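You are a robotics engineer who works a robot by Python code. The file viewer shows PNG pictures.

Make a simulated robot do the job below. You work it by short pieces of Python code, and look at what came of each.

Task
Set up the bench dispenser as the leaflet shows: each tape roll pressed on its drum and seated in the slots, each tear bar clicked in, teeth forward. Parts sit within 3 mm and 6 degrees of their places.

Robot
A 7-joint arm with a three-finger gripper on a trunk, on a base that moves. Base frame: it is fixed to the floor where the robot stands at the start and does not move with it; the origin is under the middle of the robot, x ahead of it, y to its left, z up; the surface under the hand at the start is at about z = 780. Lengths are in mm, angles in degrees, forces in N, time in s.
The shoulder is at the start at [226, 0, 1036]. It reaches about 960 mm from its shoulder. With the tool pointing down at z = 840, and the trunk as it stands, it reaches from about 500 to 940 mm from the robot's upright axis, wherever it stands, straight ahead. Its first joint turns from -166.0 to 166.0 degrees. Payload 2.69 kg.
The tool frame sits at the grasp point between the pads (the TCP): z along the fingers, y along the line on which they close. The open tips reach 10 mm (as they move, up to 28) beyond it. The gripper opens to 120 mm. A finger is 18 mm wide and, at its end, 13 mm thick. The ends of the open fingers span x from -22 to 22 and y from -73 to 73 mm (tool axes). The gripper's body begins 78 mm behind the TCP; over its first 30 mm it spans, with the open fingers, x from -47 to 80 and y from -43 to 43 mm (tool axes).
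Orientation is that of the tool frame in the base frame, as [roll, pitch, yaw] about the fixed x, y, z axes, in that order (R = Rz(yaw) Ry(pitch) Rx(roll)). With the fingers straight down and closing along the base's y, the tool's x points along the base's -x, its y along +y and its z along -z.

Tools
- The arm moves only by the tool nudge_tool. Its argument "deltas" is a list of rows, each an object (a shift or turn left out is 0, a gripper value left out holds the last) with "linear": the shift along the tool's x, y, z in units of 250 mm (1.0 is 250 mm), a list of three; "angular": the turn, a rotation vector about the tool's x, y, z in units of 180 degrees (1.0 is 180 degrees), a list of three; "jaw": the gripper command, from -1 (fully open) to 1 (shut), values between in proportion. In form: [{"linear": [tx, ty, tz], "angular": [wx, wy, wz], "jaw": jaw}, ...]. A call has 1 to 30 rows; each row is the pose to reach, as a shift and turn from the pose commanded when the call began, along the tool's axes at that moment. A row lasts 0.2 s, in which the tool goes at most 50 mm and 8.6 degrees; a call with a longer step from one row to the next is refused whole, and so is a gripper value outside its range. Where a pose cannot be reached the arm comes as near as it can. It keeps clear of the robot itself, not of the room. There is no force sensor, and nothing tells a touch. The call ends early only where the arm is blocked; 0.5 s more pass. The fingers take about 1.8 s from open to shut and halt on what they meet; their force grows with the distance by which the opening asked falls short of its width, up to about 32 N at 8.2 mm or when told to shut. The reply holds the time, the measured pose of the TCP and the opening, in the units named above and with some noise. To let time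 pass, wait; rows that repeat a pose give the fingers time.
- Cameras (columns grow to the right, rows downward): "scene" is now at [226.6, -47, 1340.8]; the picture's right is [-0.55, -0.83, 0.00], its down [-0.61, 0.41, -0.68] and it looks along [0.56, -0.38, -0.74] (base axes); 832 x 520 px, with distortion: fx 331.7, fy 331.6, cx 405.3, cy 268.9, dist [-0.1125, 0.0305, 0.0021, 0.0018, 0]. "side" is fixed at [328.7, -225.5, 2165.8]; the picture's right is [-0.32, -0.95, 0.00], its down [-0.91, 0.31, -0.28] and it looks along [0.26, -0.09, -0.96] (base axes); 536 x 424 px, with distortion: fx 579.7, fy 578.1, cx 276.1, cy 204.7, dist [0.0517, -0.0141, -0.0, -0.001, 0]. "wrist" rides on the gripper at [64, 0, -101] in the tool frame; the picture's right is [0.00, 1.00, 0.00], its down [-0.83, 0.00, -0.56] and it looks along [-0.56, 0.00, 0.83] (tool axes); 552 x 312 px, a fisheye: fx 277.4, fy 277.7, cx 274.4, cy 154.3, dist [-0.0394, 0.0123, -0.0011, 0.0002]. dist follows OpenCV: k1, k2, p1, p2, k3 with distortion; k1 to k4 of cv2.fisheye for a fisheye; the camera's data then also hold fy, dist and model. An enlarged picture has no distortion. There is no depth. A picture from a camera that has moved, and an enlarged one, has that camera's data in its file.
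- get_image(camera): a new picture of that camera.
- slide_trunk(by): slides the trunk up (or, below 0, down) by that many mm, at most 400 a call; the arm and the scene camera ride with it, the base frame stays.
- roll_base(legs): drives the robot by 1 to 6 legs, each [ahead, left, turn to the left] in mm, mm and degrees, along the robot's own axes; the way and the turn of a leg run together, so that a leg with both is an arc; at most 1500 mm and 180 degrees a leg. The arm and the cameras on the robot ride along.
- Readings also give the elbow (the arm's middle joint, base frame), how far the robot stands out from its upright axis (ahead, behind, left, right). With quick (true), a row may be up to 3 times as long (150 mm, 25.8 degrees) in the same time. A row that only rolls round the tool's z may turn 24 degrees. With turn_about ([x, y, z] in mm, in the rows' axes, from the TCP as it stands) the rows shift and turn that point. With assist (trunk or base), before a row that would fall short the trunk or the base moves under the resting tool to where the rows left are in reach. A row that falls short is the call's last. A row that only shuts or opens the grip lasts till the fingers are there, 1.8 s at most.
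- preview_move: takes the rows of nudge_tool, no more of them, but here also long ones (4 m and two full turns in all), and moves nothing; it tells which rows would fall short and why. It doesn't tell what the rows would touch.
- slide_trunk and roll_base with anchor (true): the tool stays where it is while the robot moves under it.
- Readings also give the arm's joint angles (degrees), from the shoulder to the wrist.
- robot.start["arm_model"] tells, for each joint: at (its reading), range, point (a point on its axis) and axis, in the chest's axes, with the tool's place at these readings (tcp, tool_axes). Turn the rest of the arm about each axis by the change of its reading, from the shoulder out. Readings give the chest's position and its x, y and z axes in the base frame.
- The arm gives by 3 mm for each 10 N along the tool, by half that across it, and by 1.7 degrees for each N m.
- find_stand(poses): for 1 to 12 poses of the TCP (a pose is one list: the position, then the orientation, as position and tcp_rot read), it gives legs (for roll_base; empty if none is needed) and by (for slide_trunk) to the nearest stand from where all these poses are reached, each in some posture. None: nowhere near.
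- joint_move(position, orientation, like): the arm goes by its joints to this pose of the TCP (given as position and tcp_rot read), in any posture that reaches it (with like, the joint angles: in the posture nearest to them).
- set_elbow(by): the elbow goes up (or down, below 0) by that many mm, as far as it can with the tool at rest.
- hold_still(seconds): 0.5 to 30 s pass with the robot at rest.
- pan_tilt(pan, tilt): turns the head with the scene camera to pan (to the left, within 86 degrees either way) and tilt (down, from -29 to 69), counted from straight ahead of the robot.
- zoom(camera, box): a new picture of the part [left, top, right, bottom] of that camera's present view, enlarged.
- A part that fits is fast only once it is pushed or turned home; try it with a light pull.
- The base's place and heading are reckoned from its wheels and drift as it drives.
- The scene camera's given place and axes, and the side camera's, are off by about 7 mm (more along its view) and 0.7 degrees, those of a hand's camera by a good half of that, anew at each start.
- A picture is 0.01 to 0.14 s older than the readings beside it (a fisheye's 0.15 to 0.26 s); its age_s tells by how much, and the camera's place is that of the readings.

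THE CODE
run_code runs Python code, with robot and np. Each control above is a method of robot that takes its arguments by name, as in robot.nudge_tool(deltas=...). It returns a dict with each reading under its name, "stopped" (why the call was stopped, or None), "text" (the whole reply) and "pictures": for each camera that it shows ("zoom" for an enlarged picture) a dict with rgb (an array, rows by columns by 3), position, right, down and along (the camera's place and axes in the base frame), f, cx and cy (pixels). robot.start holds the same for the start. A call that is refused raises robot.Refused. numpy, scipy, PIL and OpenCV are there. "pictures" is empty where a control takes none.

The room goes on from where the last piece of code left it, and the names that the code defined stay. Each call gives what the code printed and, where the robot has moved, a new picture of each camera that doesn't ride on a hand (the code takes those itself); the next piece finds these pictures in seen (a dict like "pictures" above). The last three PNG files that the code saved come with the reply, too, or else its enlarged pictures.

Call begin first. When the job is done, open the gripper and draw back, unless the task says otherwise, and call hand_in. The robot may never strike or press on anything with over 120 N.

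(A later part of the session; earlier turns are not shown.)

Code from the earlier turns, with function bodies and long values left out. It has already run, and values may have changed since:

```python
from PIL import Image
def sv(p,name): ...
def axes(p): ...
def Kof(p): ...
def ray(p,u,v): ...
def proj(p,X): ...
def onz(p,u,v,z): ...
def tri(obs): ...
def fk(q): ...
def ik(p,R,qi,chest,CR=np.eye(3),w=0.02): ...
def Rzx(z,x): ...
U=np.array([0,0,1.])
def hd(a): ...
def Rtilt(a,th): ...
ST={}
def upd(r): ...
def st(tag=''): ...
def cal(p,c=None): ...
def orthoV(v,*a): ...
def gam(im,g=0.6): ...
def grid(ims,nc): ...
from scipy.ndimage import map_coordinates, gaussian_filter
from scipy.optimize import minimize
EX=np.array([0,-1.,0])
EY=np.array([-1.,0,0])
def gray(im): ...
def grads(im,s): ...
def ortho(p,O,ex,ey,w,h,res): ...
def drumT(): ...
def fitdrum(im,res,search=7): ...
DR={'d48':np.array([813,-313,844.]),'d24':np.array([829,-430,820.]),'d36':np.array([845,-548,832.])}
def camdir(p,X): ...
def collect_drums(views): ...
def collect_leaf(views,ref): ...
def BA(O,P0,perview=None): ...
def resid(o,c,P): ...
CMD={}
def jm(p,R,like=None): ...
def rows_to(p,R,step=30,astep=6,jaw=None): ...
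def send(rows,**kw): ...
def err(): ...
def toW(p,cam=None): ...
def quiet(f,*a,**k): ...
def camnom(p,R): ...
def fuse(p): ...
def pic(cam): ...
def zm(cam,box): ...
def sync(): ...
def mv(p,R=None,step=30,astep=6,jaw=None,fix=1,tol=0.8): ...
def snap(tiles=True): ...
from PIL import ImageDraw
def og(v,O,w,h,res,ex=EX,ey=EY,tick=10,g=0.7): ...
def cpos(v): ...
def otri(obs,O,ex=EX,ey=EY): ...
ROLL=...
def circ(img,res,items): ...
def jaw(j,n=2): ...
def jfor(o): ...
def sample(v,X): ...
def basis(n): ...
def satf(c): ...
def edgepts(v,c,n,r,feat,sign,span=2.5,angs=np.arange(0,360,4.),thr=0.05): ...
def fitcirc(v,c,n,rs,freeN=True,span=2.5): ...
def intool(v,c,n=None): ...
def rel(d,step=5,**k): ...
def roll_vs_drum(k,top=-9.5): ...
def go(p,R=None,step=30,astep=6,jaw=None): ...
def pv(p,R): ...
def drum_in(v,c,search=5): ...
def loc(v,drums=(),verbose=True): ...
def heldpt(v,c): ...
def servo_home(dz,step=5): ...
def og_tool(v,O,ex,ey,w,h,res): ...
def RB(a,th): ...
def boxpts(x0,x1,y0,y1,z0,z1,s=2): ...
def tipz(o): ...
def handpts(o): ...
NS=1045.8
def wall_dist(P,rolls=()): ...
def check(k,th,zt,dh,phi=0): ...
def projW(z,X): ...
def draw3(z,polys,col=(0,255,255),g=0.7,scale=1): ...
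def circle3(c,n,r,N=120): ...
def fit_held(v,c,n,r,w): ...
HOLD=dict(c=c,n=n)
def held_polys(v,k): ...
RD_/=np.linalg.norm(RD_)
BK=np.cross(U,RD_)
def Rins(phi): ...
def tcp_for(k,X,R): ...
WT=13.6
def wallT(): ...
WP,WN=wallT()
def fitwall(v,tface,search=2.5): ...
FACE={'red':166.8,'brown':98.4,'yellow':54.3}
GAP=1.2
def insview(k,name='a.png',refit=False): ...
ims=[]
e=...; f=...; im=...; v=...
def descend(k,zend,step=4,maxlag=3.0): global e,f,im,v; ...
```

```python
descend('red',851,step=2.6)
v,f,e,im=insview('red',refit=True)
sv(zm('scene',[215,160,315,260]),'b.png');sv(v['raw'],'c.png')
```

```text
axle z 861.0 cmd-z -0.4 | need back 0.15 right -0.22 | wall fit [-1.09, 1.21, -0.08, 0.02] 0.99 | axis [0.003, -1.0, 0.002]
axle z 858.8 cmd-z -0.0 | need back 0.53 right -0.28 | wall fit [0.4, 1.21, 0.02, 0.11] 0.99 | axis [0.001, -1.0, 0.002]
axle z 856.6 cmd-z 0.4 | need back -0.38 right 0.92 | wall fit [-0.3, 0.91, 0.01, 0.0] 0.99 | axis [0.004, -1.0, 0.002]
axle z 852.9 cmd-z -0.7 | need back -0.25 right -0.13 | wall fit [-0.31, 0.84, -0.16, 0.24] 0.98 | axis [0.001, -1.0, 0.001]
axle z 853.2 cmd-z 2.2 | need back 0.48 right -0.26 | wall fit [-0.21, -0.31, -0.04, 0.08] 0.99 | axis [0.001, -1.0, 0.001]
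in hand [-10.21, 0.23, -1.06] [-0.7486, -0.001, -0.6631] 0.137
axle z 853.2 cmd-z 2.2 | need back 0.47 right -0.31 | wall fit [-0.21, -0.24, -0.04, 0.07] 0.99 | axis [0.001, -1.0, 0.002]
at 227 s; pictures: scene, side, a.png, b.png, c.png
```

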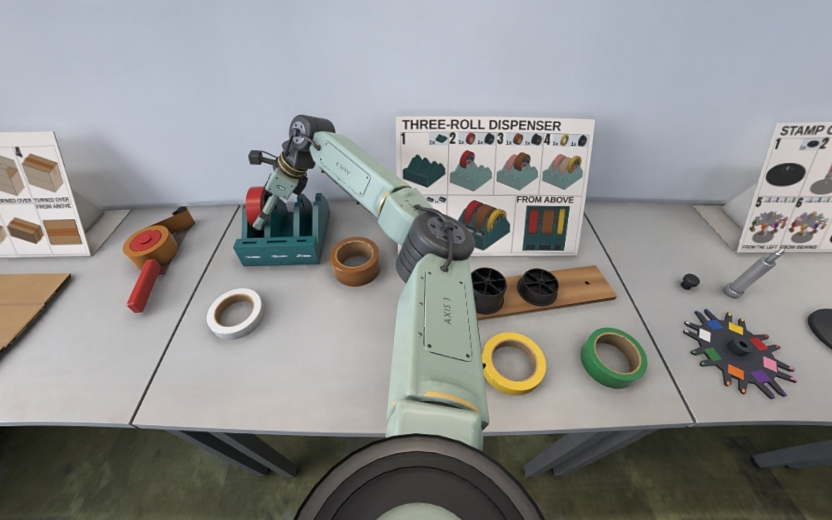

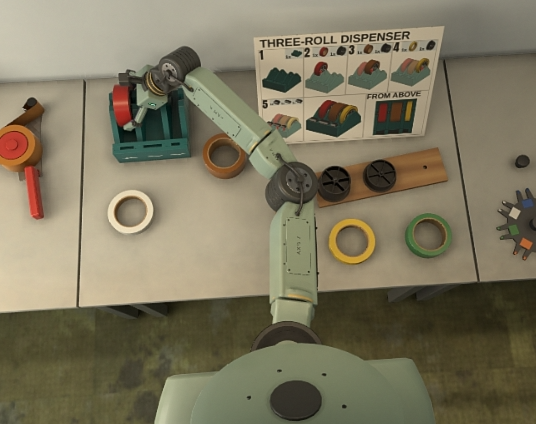

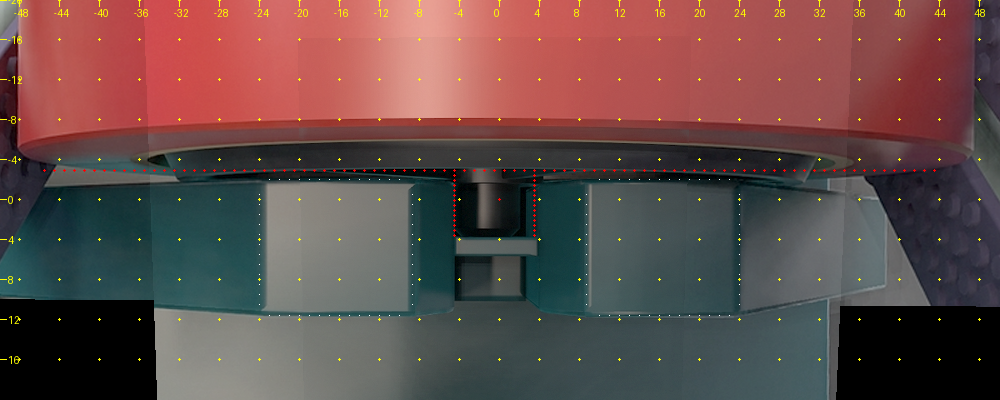

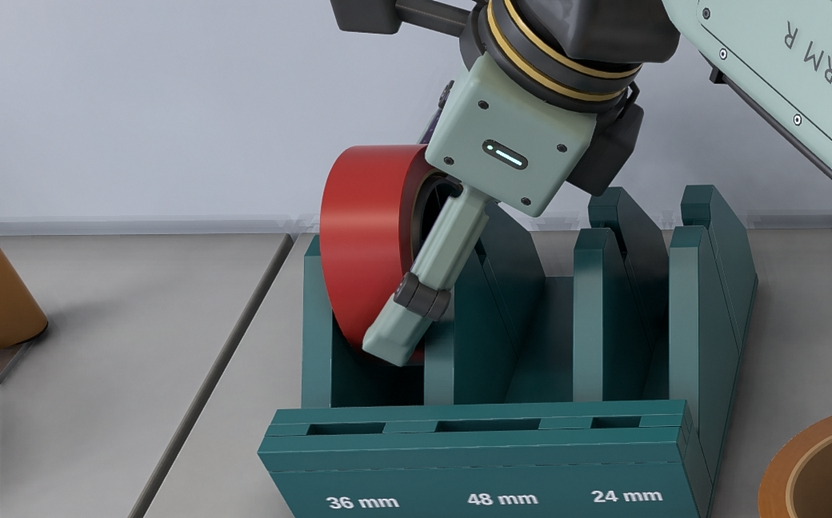

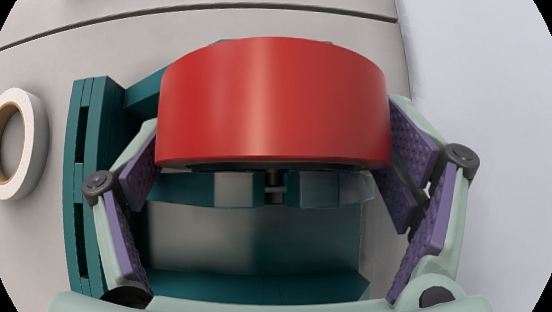

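```python
rel([0,0,1.5]);jaw(-1);sync();go(CMD['p']+[0,-2,20],step=7);go(CMD['p']+[0,-10,75],step=20);st()
v=snap();sv(v['raw'],'a.png')
go([950,60,1010],Rtilt(110,10))
v=snap()
sv(zm('scene',[215,160,335,270]),'b.png');sv(zm('side',[100,70,200,170]),'c.png')
```

```text
p [1045.2  161.3  953.6] z [0.035, 0.648, -0.761] x [-0.031, 0.762, 0.647] open 120.0 q [ 11.   88.4 -67.2  56.  -76.7  78.2 -47.5] el [ 759.5 -195.1 1031.3] t 231.7
off by [-0.8 -5.   0.8]
at 234 s; pictures: scene, side, a.png, b.png, c.png
```

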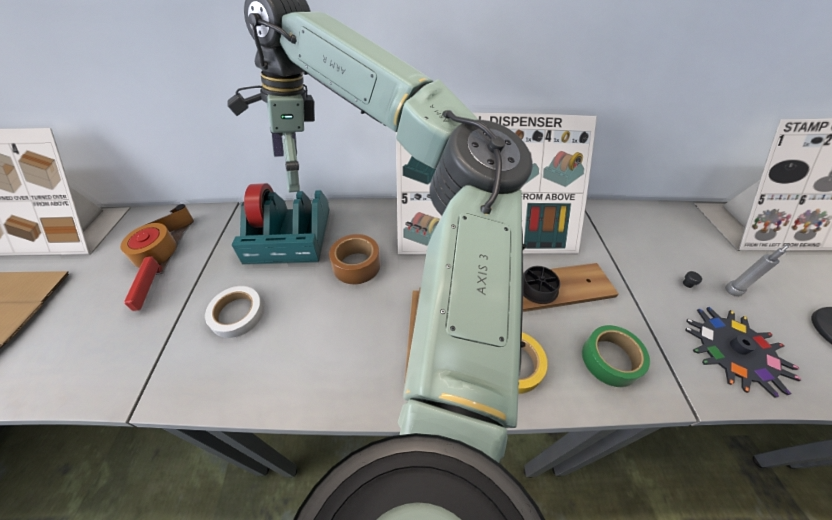

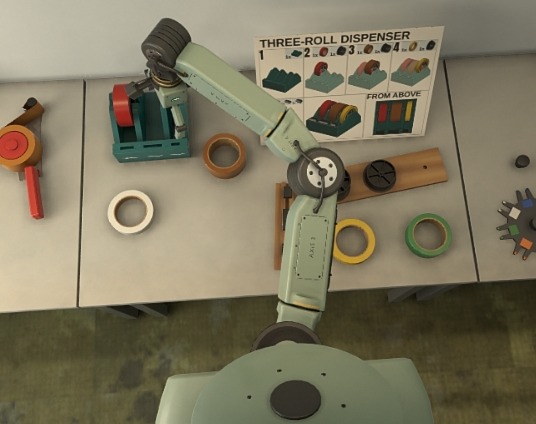

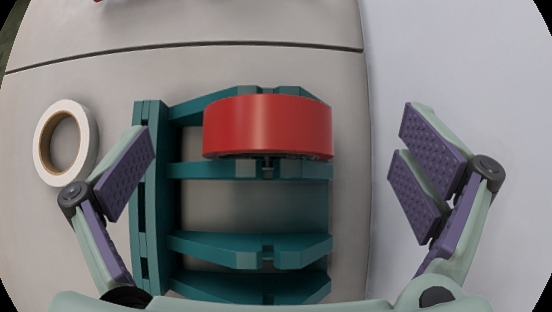

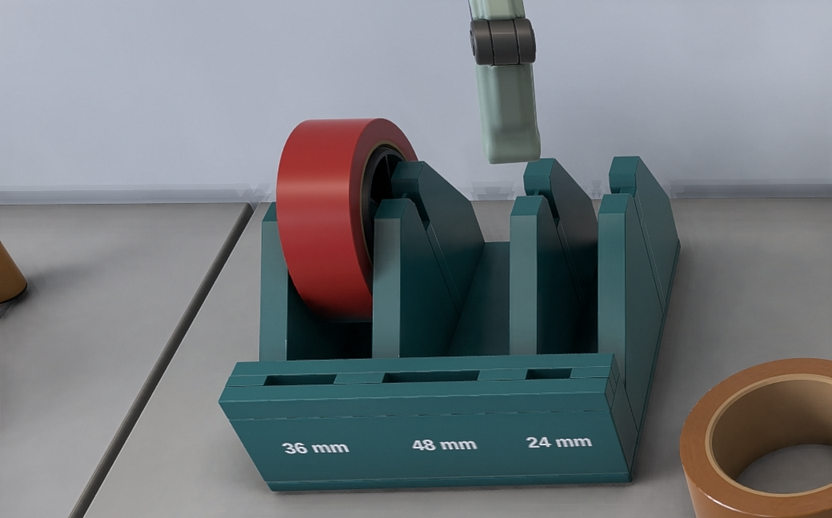

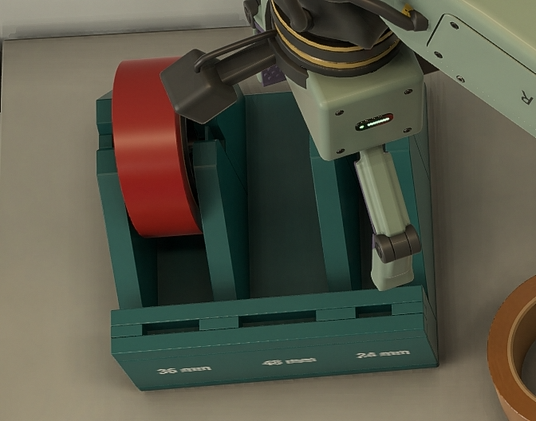

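```python
print(ST['chest'])
sync();mv([909.2,-48,885],Rtilt(98,0));st()
v=snap()
sv(circ(og(v,ROLL['brown']['c'],140,140,0.2),0.2,[(0,0,53),(0,0,41)]),'a.png');sv(v['raw'],'b.png')
print(fitcirc(v,ROLL['brown']['c'],U,[(41.1,satf,1)]))
```

```text
[ 296.9 -154.6 1027.6]
off by [-1.7  4.2 -3.7]
 p [907.8 -48.5 886.5] z [0.002, 0.0, -1.0] x [-0.143, 0.99, 0.0] open 120.0 q [ 36.3  96.3 -82.   96.7 -82.8  97.2 -37.3] el [ 707.4 -340.8 1072.1] t 236.6
(array([908.9, -47.7, 827.5]), array([ 0., -0.,  1.]), (86, 0.001))
at 237 s; pictures: scene, side, a.png, b.png
```

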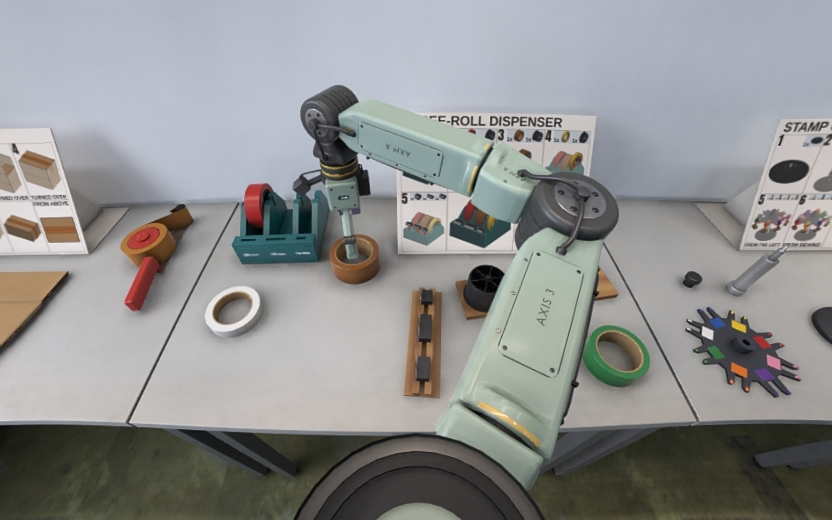

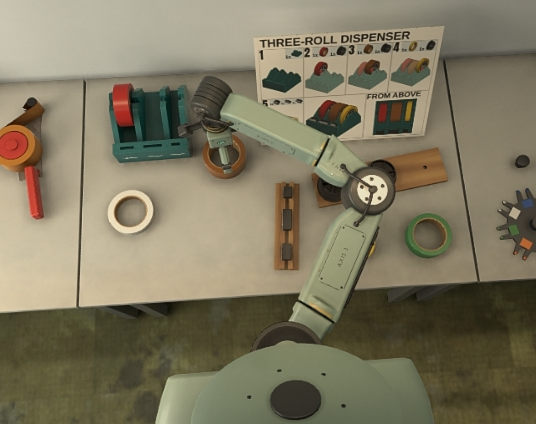

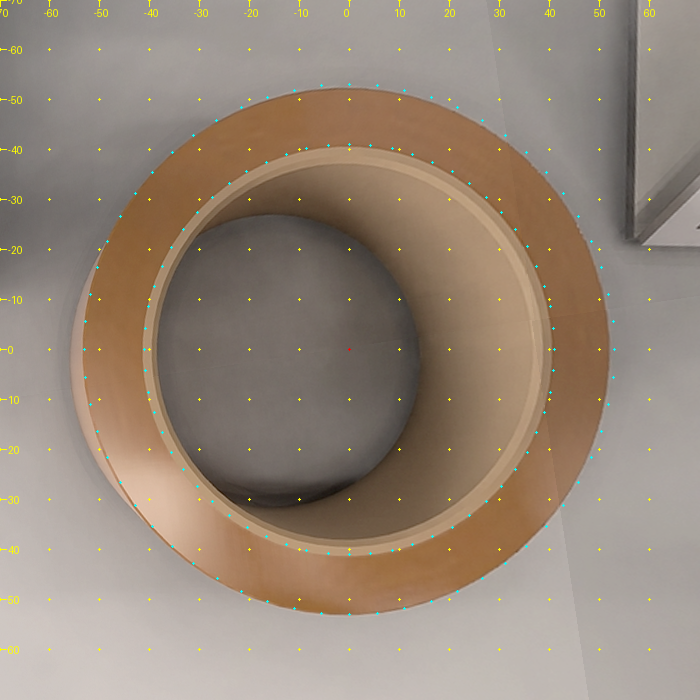

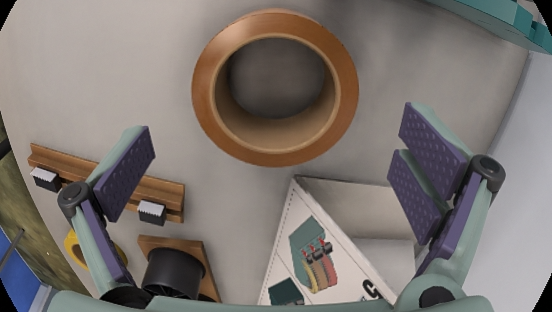

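```python
mv([909,-47.8,842]);mv([909,-47.8,817],step=10);st()
jaw(jfor(112));jaw(1);st('closed')
sync();go([905,-48,850],step=12);go([870,-70,940],step=25);go([812.4,-312.5,940]);mv([812.4,-312.5,900]);st()
def roll_vs_drum(k,top=-9.5):
    v=snap();p=v['raw']
    c,n,e=fitcirc(v,p['ep']+p['eR']@[0,0,top],-p['eR'][:,2],[(41.1,satf,1)])
    im,m=orthoV(v,DR[k],EX,EY,90,90,0.2);x,s=fitdrum(im,0.2,4);d=DR[k]+x[0]*EX+x[1]*EY
    print('roll',c,n.round(3).tolist(),'in tool',intool(v,c),'drum',d,x[2].round(2),round(s,2),'diff',(d-c).round(2).tolist(),'lag',(p['ep']-CMD['p']))
    return v,c,d
v,c,d=roll_vs_drum('d48',-11)
sv(v['raw'],'a.png');sv(zm('scene',[425,205,545,320]),'b.png')
```

```text
p [908.7 -48.  818.6] z [-0.003, -0.0, -1.0] x [-0.143, 0.99, 0.0] open 120.0 q [ 36.9  91.6 -87.7  98.6 -88.1  92.1 -36.9] el [ 703.3 -346.7 1038.3] t 239.9
closed p [908.9 -48.  818.8] z [-0.002, -0.0, -1.0] x [-0.143, 0.99, -0.0] open 105.6 q [ 36.9  91.6 -87.7  98.6 -88.1  92.1 -36.9] el [ 703.3 -346.7 1038.3] t 241.7
off by [ 4.  -3.  -0.9]
 p [ 812.4 -311.9  899.9] z [0.003, 0.002, -1.0] x [-0.143, 0.99, 0.002] open 105.6 q [ 78.2 100.6 -80.5 113.2 -76.6  94.2 -62.2] el [ 500.8 -493.7 1098.7] t 247.8
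roll [ 812.7 -312.   909.9] [-0.005, -0.005, 1.0] in tool [ 0.4  0.2 -9.8] drum [ 812.4 -312.4  843.3] 0.19 0.66 diff [-0.27, -0.41, -66.59] lag [0.1 0.1 0.1]
at 248 s; pictures: scene, side, a.png, b.png
```

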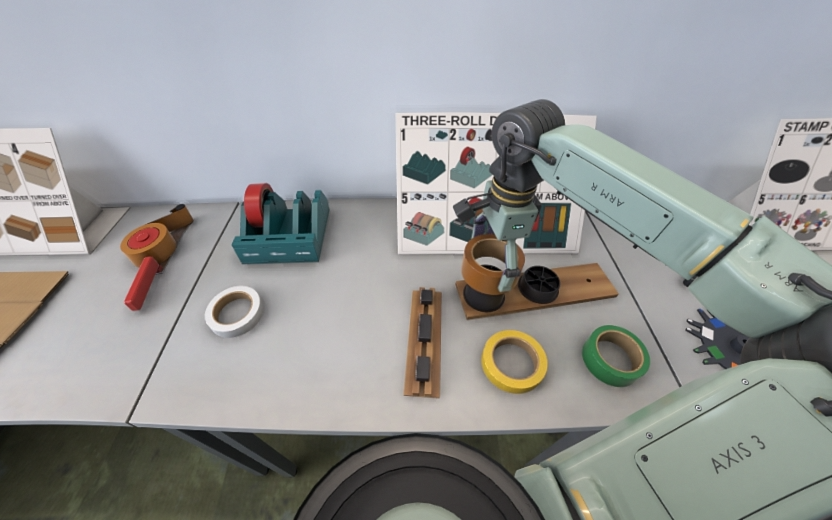

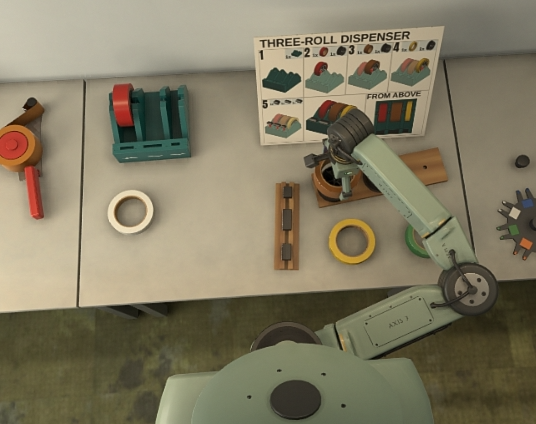

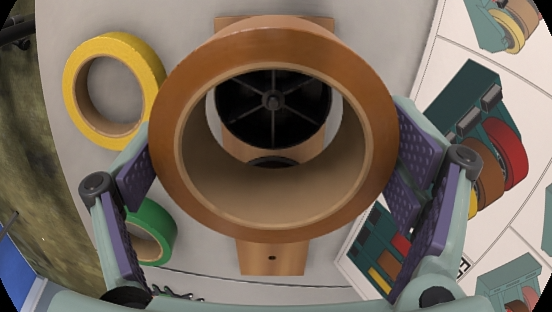

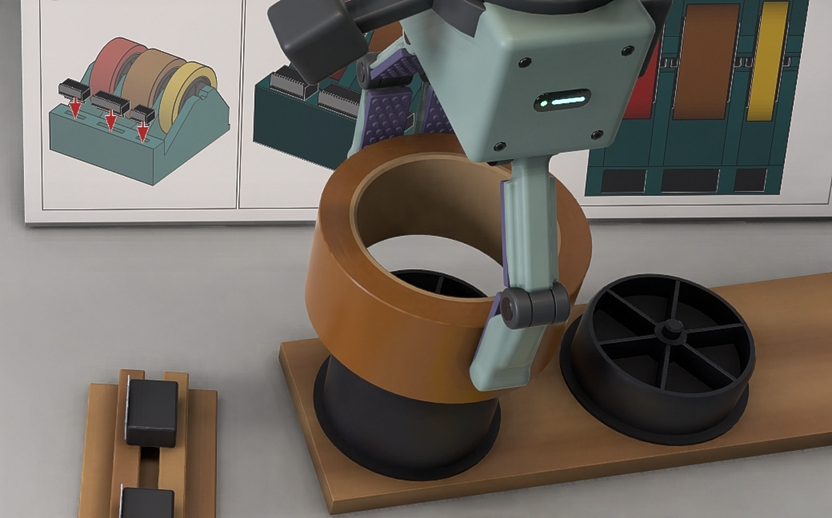

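```python
def press_steps(k,steps,gain=.7):
    global v,c,d
    for dz in steps:
        e=np.clip(d-c,-1.5,1.5);rel([e[0]*gain,e[1]*gain,-dz],step=3 if dz<8 else 6);v,c,d=roll_vs_drum(k,-10)
        if v['raw']['ep'][2]-CMD['p'][2]>7: print('LAG');break
press_steps('d48',[12,3,4,4,5,6,6,6,6,5,4,3])
sv(v['raw'],'a.png');sv(zm('scene',[425,225,545,325]),'b.png')
```

```text
roll [ 810.5 -311.1  897.5] [-0.006, -0.005, 1.0] in tool [ 0.4  0.2 -9.7] drum [ 812.7 -312.1  843.3] 0.24 0.69 diff [2.2, -1.07, -54.19] lag [-1.9  1.3 -0.2]
roll [ 810.9 -312.3  894.5] [-0.005, -0.004, 1.0] in tool [ 0.4  0.2 -9.7] drum [ 812.5 -313.2  843.3] 0.47 0.68 diff [1.61, -0.89, -51.17] lag [-2.5  0.8 -0.3]
roll [ 812.1 -313.7  889.8] [-0.005, -0.004, 1.0] in tool [ 0.4  0.2 -9.7] drum [ 812.3 -312.9  843.3] 0.28 0.69 diff [0.24, 0.83, -46.53] lag [-2.3  0.  -0.9]
roll [ 812.5 -313.6  885.8] [-0.006, -0.004, 1.0] in tool [ 0.4  0.2 -9.7] drum [ 812.8 -313.3  843.3] 0.49 0.72 diff [0.22, 0.28, -42.47] lag [-2.1 -0.4 -1. ]
roll [ 813.6 -313.7  881.1] [-0.006, -0.005, 1.0] in tool [ 0.4  0.2 -9.7] drum [ 813.6 -313.6  843.3] 0.35 0.75 diff [-0.04, 0.06, -37.81] lag [-1.1 -0.7 -0.6]
roll [ 813.2 -312.6  875. ] [-0.006, -0.005, 1.0] in tool [ 0.4  0.2 -9.7] drum [ 813.  -312.6  843.3] 0.19 0.78 diff [-0.2, 0.06, -31.65] lag [-1.5  0.3 -0.8]
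roll [ 813.2 -311.6  870. ] [-0.006, -0.004, 1.0] in tool [ 0.4  0.2 -9.7] drum [ 814.  -312.2  843.3] 0.47 0.85 diff [0.81, -0.61, -26.67] lag [-1.3  1.3  0.2]
roll [ 813.4 -311.8  862.8] [-0.005, -0.004, 1.0] in tool [ 0.4  0.2 -9.7] drum [ 813.1 -311.7  843.3] 0.25 0.91 diff [-0.32, 0.09, -19.51] lag [-1.8  1.6 -0.9]
roll [ 813.3 -312.4  856.6] [-0.005, -0.004, 1.0] in tool [ 0.4  0.2 -9.7] drum [ 813.5 -312.7  843.3] 0.56 0.89 diff [0.21, -0.29, -13.25] lag [-1.6  0.8 -1.2]
roll [ 812.  -312.9  851.3] [-0.005, -0.005, 1.0] in tool [ 0.4  0.2 -9.7] drum [ 812.6 -312.8  843.3] 0.28 0.89 diff [0.67, 0.04, -8.01] lag [-3.1  0.6 -1.4]
roll [ 813.4 -313.   847.1] [-0.005, -0.005, 1.0] in tool [ 0.4  0.2 -9.8] drum [ 813.3 -313.2  843.3] 0.5 0.91 diff [-0.15, -0.2, -3.82] lag [-2.1  0.5 -1.6]
roll [ 814.5 -312.9  844.9] [-0.005, -0.004, 1.0] in tool [ 0.4  0.2 -9.7] drum [ 814.3 -313.6  843.3] 0.71 0.91 diff [-0.25, -0.65, -1.6] lag [-0.9  0.7 -0.8]
at 264 s; pictures: scene, side, a.png, b.png
```

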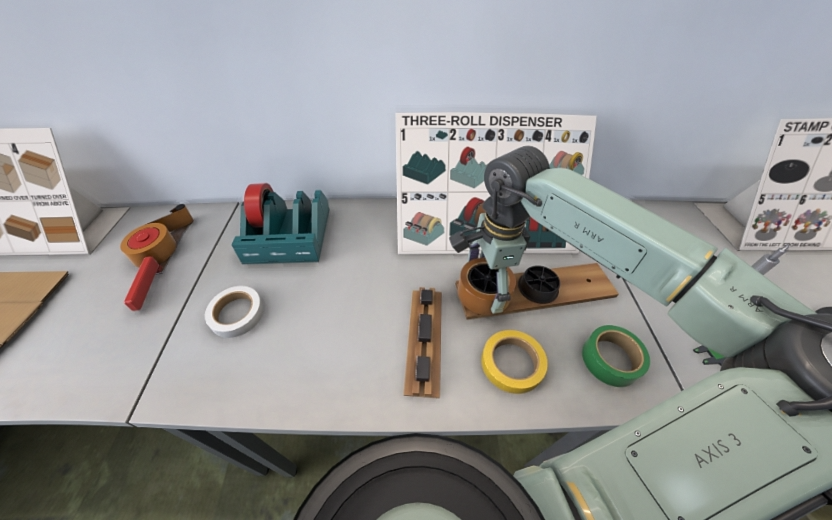

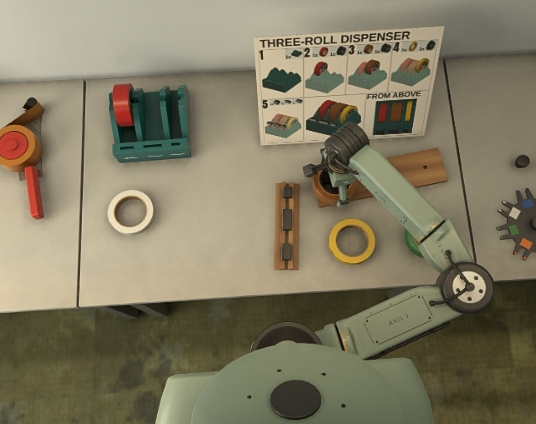

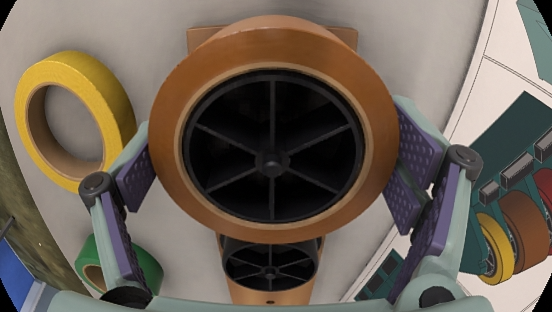

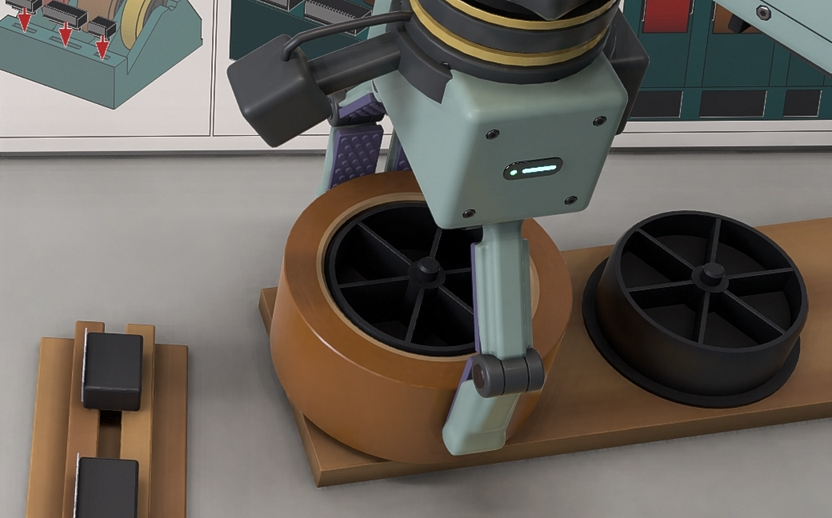

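```python
for dz in (3,3,3,3,2.5):
    rel([0,0,-dz],step=1.5);v,c,d=roll_vs_drum('d48',-10)
sv(v['raw'],'a.png');sv(zm('scene',[425,225,545,325]),'b.png')
```

```text
roll [ 814.3 -312.4  843.1] [-0.004, -0.004, 1.0] in tool [ 0.4  0.2 -9.7] drum [ 814.9 -312.9  843.3] 0.65 0.9 diff [0.62, -0.58, 0.25] lag [-1.2  1.2  0.3]
roll [ 814.8 -311.6  841.8] [-0.002, -0.003, 1.0] in tool [ 0.4  0.2 -9.8] drum [ 814.8 -311.8  843.3] 0.32 0.91 diff [0.05, -0.16, 1.48] lag [-0.7  2.   2.1]
off by [-0.9  1.7  5.5]
roll [ 814.8 -311.6  841.9] [-0.002, -0.003, 1.0] in tool [ 0.4  0.2 -9.8] drum [ 814.8 -311.8  843.3] 0.33 0.91 diff [0.05, -0.17, 1.46] lag [-0.7  2.   5.1]
off by [-2.2  2.2  8.8]
roll [ 813.3 -312.1  842.6] [-0.001, -0.002, 1.0] in tool [  0.4   0.4 -10.2] drum [ 813.5 -312.8  843.3] 0.64 0.9 diff [0.12, -0.72, 0.73] lag [-2.3  1.5  8.4]
off by [-2.1  1.2  7.6]
roll [ 813.4 -311.7  841.2] [0.011, -0.037, 0.999] in tool [  0.8   0.4 -12.5] drum [ 813.5 -312.   843.3] 0.37 0.89 diff [0.08, -0.35, 2.09] lag [-2.1  1.5  7.2]
at 270 s; pictures: scene, side, a.png, b.png
```

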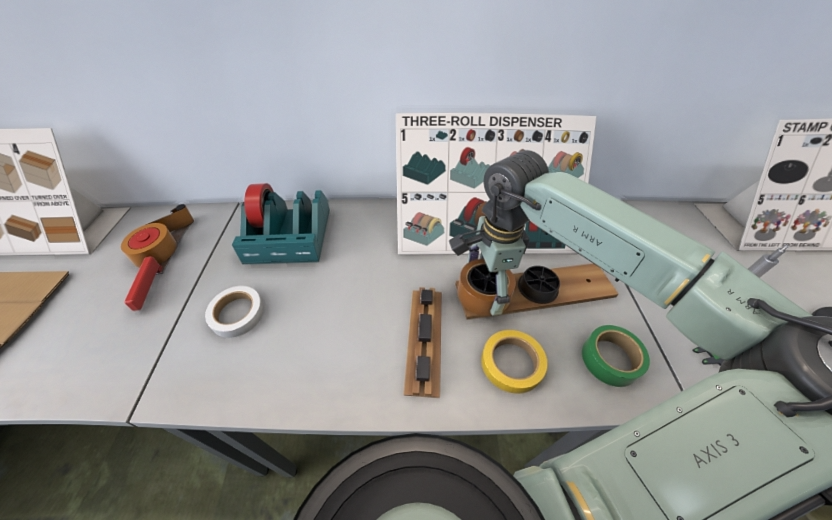

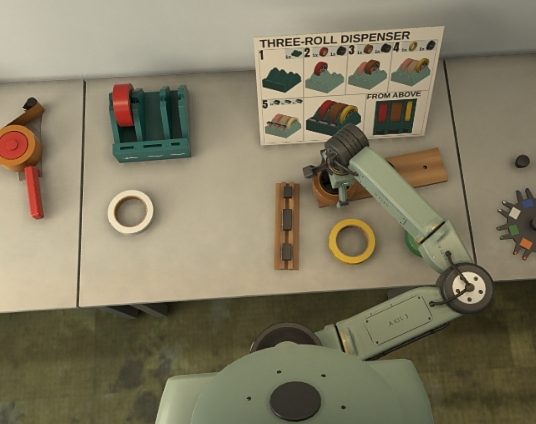

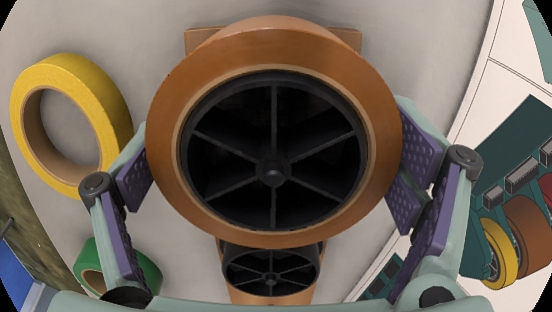

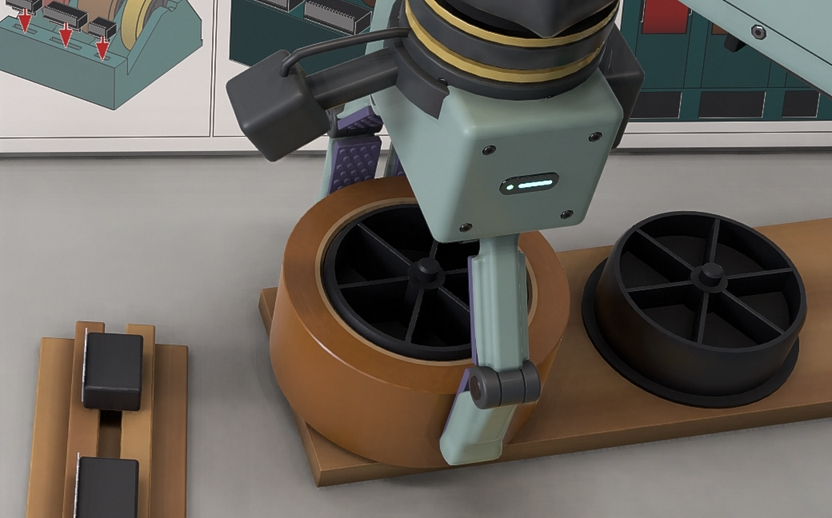

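```python
rel([0,0,8],step=3);v,c,d=roll_vs_drum('d48',-12.5)
za=zm('scene',[445,245,545,325])
rel([0,0,3],step=1);v,c,d=roll_vs_drum('d48',-12.5)
zb=zm('scene',[445,245,545,325])
rel([0,0,-3.5],step=1);v,c,d=roll_vs_drum('d48',-12.5)
sv(np.vstack([za['rgb'][100:],zb['rgb'][100:]]),'b.png')
```

```text
roll [ 814.2 -313.3  842.2] [0.0, -0.002, 1.0] in tool [  0.6   0.5 -13.1] drum [ 814.2 -313.8  843.3] 0.48 0.89 diff [0.06, -0.42, 1.13] lag [-1.4  0.  -0.4]
roll [ 813.5 -313.4  844.5] [0.004, -0.002, 1.0] in tool [  0.6   0.4 -13.1] drum [ 813.7 -315.5  843.3] 1.4 0.89 diff [0.28, -2.13, -1.16] lag [-2.2 -0.1 -1.1]
roll [ 815.2 -313.2  842.4] [0.002, -0.002, 1.0] in tool [  0.6   0.5 -13.1] drum [ 815.3 -313.8  843.3] 0.59 0.89 diff [0.08, -0.62, 0.86] lag [-0.4  0.2  0.3]
at 274 s; pictures: scene, side, b.png
```

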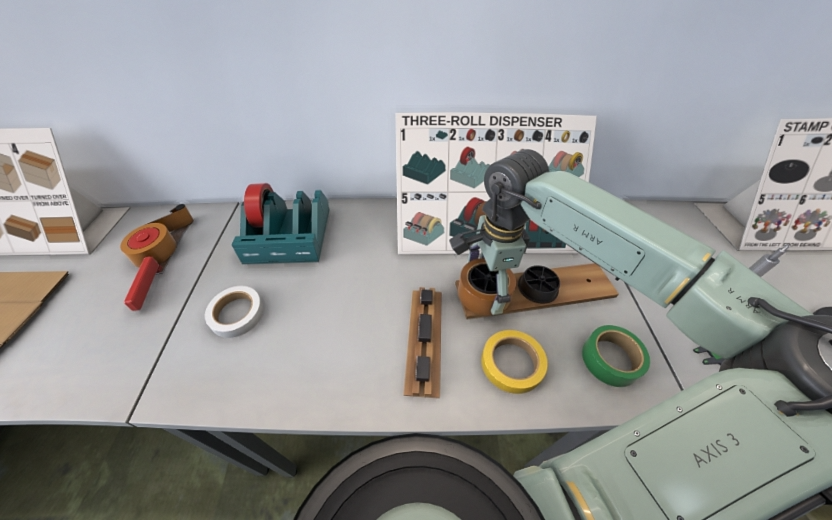

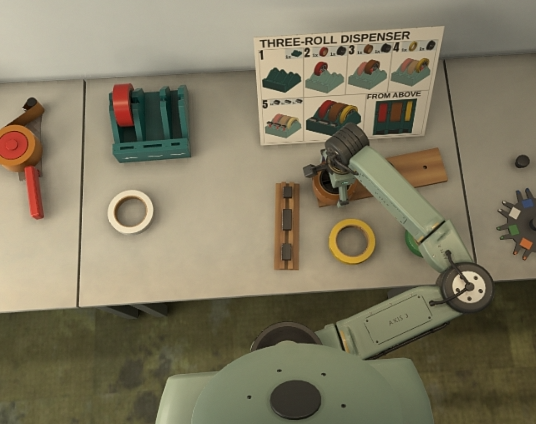

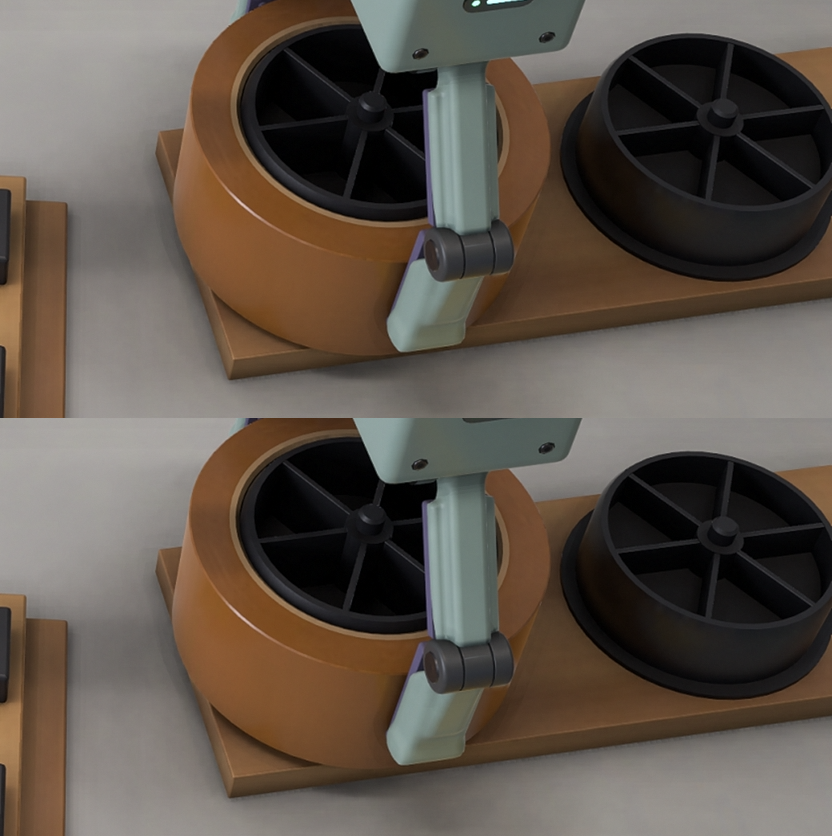

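```python
rel([-1.2,0.3,0]);jaw(-1);sync();go(CMD['p']+[0,0,30],step=10);go(CMD['p']+[0,0,70],step=25);st()
v=snap();print(drum_in(v,DR['d48']+[1,0,0]),drum_in(v,DR['d24']))
for th in (45,47,50):
    for zt in (825,828): print(th,zt,check('brown',th,zt,4,0),'|',check('brown',th,zt,4,-3))
def leaf_dist(P):
    ul=np.array([1078-936,0,1060-783.]);L=np.linalg.norm(ul);ul/=L
    d=P-[936,0,783];s=np.clip(d@ul,0,L);t=np.clip(P[:,1],-562,-133)
    return np.linalg.norm(P-(np.array([936,0,783])+s[:,None]*ul+np.c_[0*t,t,0*t]),axis=1).min()
def arm_leaf(q):
    pts=fk(q)[2]@ST['CR'].T+ST['chest'];seg=np.vstack([np.linspace(pts[3],pts[4],10),np.linspace(pts[4],pts[5],30),np.linspace(pts[5],pts[6],10)])
    return round(leaf_dist(seg)),pts[3],pts[5]
for P_,R_,qi in [([809,-315,826],RB(35,47),[90,95,-100,120,-50,70,100]),([809,-315,826],RB(45,47),[90,95,-100,120,-50,70,100]),([1045,115,860],Rtilt(90,43),[15,85,-70,60,-77,75,-47]),([1045,62,860],Rtilt(90,40),[15,85,-70,60,-77,75,-47]),([1045,62,860],Rtilt(90,35),[15,85,-70,60,-77,75,-47])]:
    q,e=ik(P_,R_,np.array(qi,float),ST['chest'],ST['CR']);print(q,round(e,2),arm_leaf(q))
sv(v['raw'],'a.png')
```

```text
p [ 811.9 -311.5  926.5] z [0.0, 0.0, -1.0] x [-0.143, 0.99, -0.0] open 120.2 q [ 78.2 102.7 -78.  112.  -73.6  96.  -62.6] el [ 500.8 -491.6 1116.8] t 277.9
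(array([ 813.9, -313.1,  843.6]), np.float64(0.849345430489724)) (array([ 829. , -429.8,  819. ]), np.float64(0.8451408210856832))
45 825 det 1 pick low F 798.2 B 830.7 | front 8.0 back 6.4 body 18.7 | det 1 pick low F 798.2 B 830.7 | front 6.4 back 8.2 body 17.5
45 828 det 1 pick low F 801.2 B 833.7 | front 6.1 back 4.9 body 19.1 | det 1 pick low F 801.2 B 833.7 | front 4.6 back 6.8 body 17.5
47 825 det 1 pick low F 798.1 B 826.3 | front 8.4 back 6.4 body 20.1 | det 1 pick low F 798.1 B 826.3 | front 6.9 back 8.2 body 19.2
47 828 det 1 pick low F 801.1 B 829.3 | front 6.5 back 4.9 body 21.6 | det 1 pick low F 801.1 B 829.3 | front 4.8 back 6.7 body 20.1
50 825 det 1 pick low F 797.9 B 819.8 | front 8.9 back 6.5 body 22.7 | det 1 pick low F 797.9 B 819.8 | front 7.4 back 8.1 body 21.6
50 828 det 1 pick low F 800.9 B 822.8 | front 6.8 back 4.7 body 24.5 | det 1 pick low F 800.9 B 822.8 | front 5.3 back 6.5 body 23.5
[ 100.9  114.7 -110.8  128.6  -41.9   16.9  131.4] 0.01 (272, array([ 363.5, -489.3, 1166.6]), array([ 668. , -413.8,  986.5]))
[ 102.6  102.2 -103.6  123.   -50.3   33.9  129.2] 0.01 (260, array([ 350.1, -509.2, 1095.6]), array([ 687.3, -436.7,  986.5]))
[ 18.   79.2 -70.   60.3 -75.7  74.6 -53.2] 0.0 (73, array([ 744.8, -238.1,  972.1]), array([1045.1,  -45.5, 1032.2]))
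[ 22.9  79.9 -70.7  62.5 -75.8  78.1 -54.5] 0.0 (46, array([ 737.1, -267.9,  976.3]), array([1045.1,  -89.3, 1040.3]))
[ 21.5  82.4 -72.7  61.7 -77.4  79.8 -52.6] 0.0 (61, array([ 741.5, -259.7,  990.7]), array([1045.1,  -73. , 1052.8]))
at 278 s; pictures: scene, side, a.png
```

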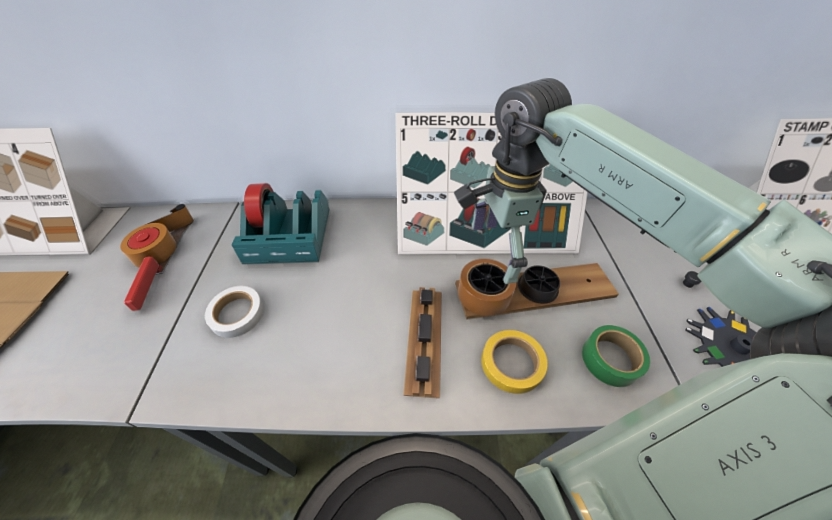

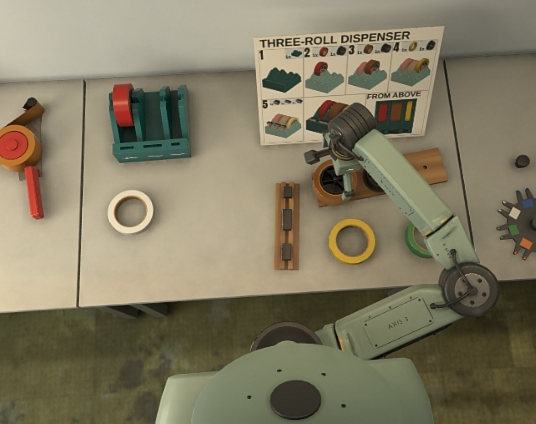

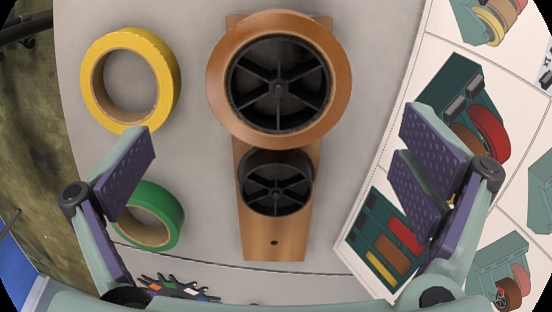

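```python
DR['d48']=np.array([813.5,-313,843.4])
go([790,-340,960],Rtilt(0,0),astep=8);go([785,-345,960],Rtilt(-70,0),astep=8);st()
Rg=RB(45,47);g=np.array([813.5,-313,826.])-4*hd(45)
pv(g+[0,0,70]-25*hd(45),Rg)
mv(g+[0,0,70]-25*hd(45),Rg);st()
mv(g+[0,0,35],Rg,step=15);v=snap();print(drum_in(v,DR['d48']));st()
sv(v['raw'],'a.png');sv(zm('scene',[425,195,625,335]),'b.png')
```

```text
p [ 783.5 -343.9  960.3] z [0.005, -0.004, -1.0] x [0.34, -0.94, 0.005] open 120.2 q [ 85.6 109.5 -76.8 112.3 -67.3  94.1  99.6] el [ 455.2 -489.2 1155.6] t 283.6
every row is in reach
 p [ 790.9 -334.4  896.6] z [0.517, 0.519, -0.681] x [-0.481, -0.481, -0.733] open 120.2 q [108.4  86.5 -83.5 123.  -63.   57.6 142.9] el [ 317.3 -507.3 1007.4] t 287.2
(array([ 813. , -313.7,  844.2]), np.float64(0.7004843659673604))
 p [ 810.6 -316.4  860.6] z [0.516, 0.513, -0.686] x [-0.481, -0.489, -0.728] open 120.2 q [105.   85.5 -88.2 123.2 -68.3  53.2 144.9] el [ 335.9 -511.   996.7] t 289.3
at 289 s; pictures: scene, side, a.png, b.png
```

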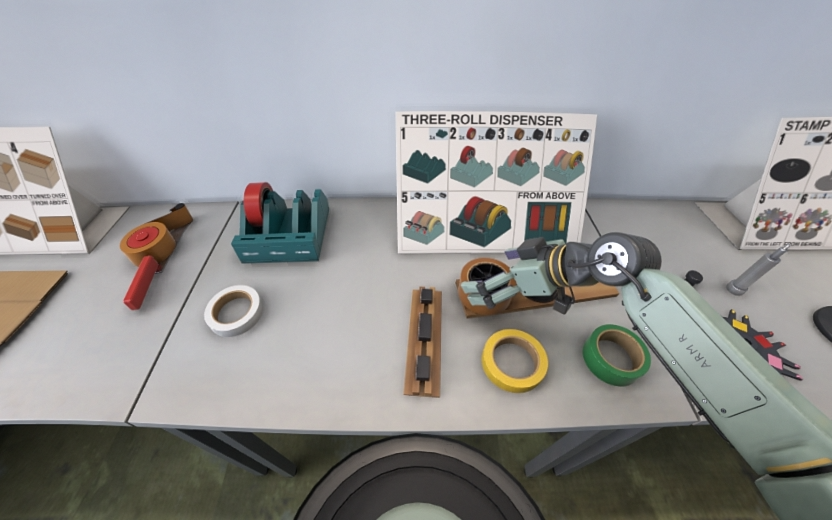

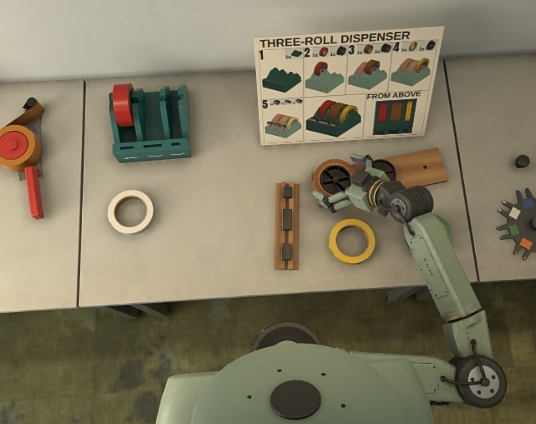

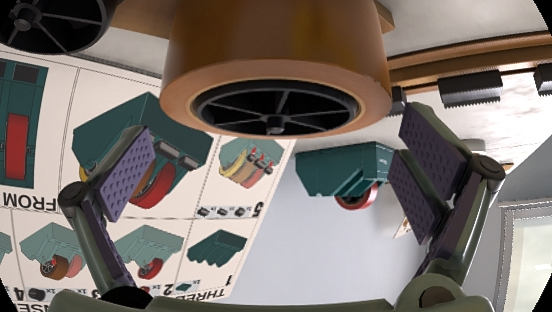

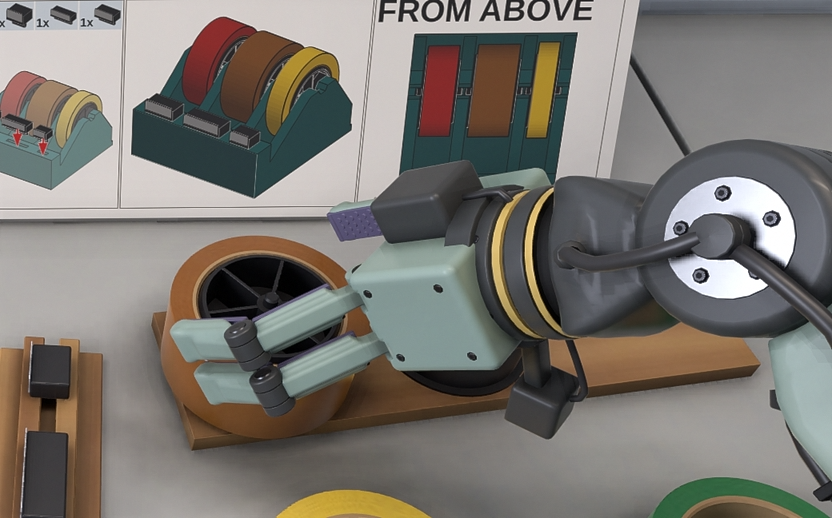

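```python
mv(g+[0,0,15],Rg,step=8);mv(g+[0,0,5],Rg,step=5);mv(g,Rg,step=3);st()
v=snap();p=v['raw'];n0=p['eR'].T@U;c0=p['eR'].T@(np.array([813.3,-313.3,841.6])-p['ep'])
c,n,e=fit_held(v,c0,n0,53,48);print(c0,c.round(2).tolist(),n.round(3).tolist(),e,heldpt(v,c))
sv(og_tool(v,c0-n0*15,[0,1,0],n0,150,80,0.15),'c.png');sv(zm('scene',[425,225,595,335]),'b.png')
```

```text
p [ 810.7 -314.7  826.3] z [0.517, 0.519, -0.681] x [-0.481, -0.482, -0.733] open 120.2 q [105.3  83.2 -92.5 122.9 -70.9  51.1 143. ] el [ 332.3 -512.   980. ] t 292.8
[-13.1  -0.5  -8.4] [-14.92, 0.25, -8.06] [-0.739, 0.0, -0.674] 0.095 [ 813.8 -311.7  842.7]
at 293 s; pictures: scene, side, c.png, b.png
```

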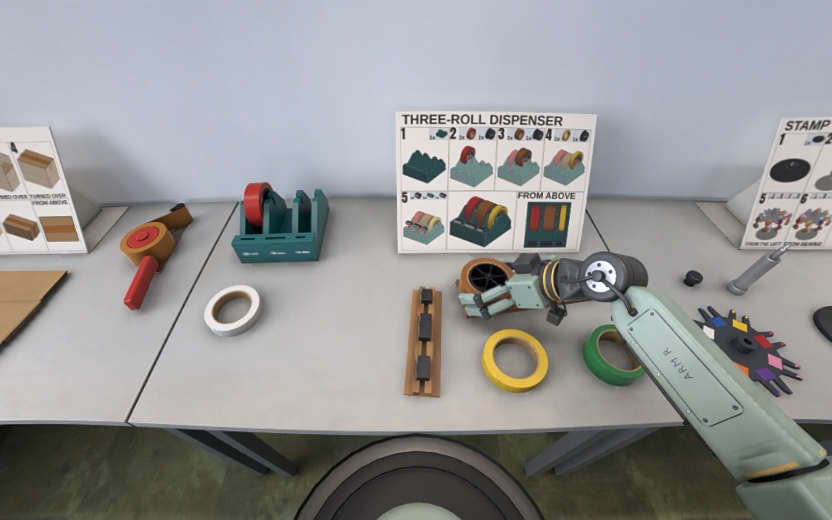

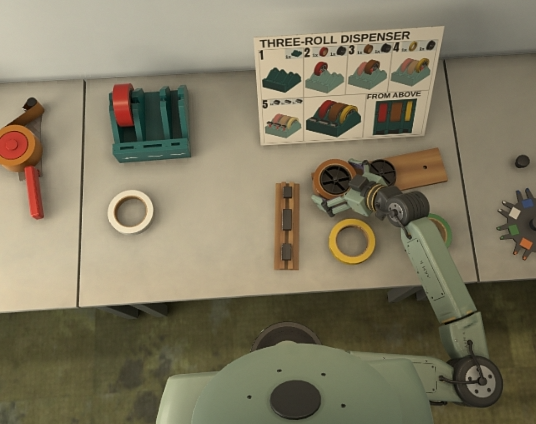

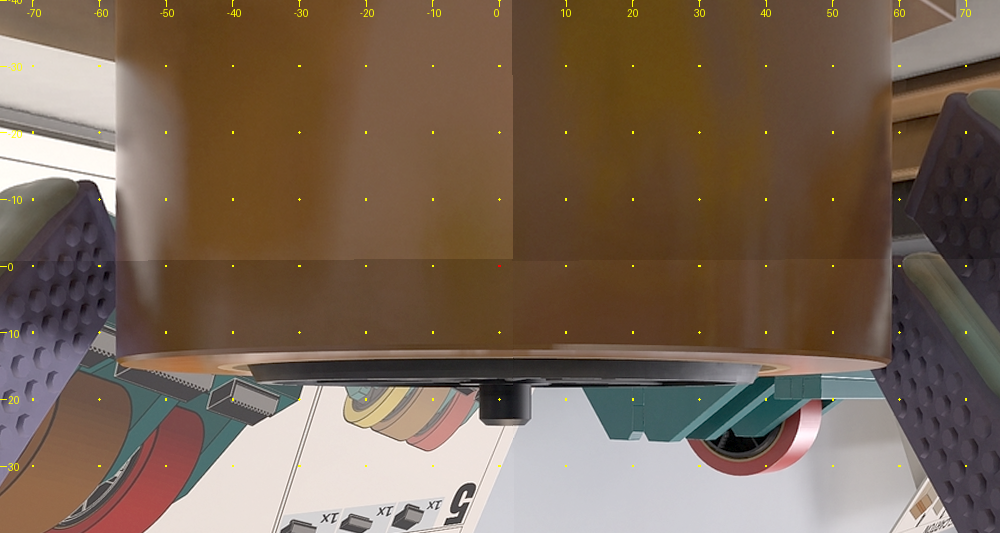

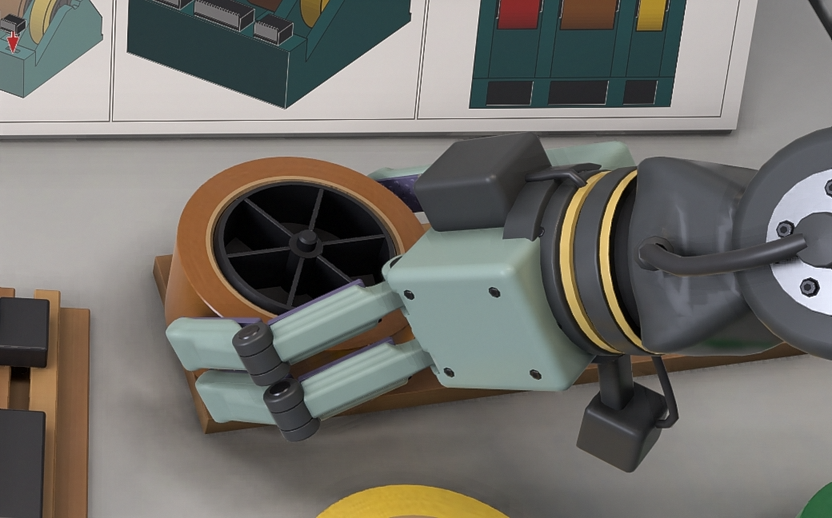

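```python
jaw(jfor(112));jaw(1);st('closed');print(err())
rel([0,0,4],step=2);rel([0,0,8],step=2);rel([0,0,70],step=12);st()
v=snap();c,n,e=fit_held(v,c,n0,52.9,48);print(c.round(2).tolist(),n.round(4).tolist(),e)
HOLD=dict(c=c,n=n,face=1.2)
z=zm('wrist',[130,20,420,200]);sv(draw3(z,held_polys(z,'brown'),scale=2)[400:1000],'a.png')
sv(og_tool(v,c,[0,1,0],n,120,24,0.12),'c.png')
```

```text
closed p [ 810.7 -314.9  826.4] z [0.518, 0.518, -0.681] x [-0.481, -0.482, -0.733] open 105.4 q [105.4  83.2 -92.5 122.9 -70.9  51.  143. ] el [ 332.3 -512.   980. ] t 295.1
[0.05, 0.93, 0.4, 0.02, -0.12, 0.03]
 p [ 811.3 -315.9  908.7] z [0.518, 0.518, -0.681] x [-0.481, -0.482, -0.733] open 105.4 q [104.3  87.9 -82.8 122.7 -64.2  55.9 146.9] el [ 341.  -511.  1023.9] t 298.7
[-14.85, 0.3, -8.32] [-0.7368, 0.0023, -0.6761] 0.064
at 299 s; pictures: scene, side, a.png, c.png
```

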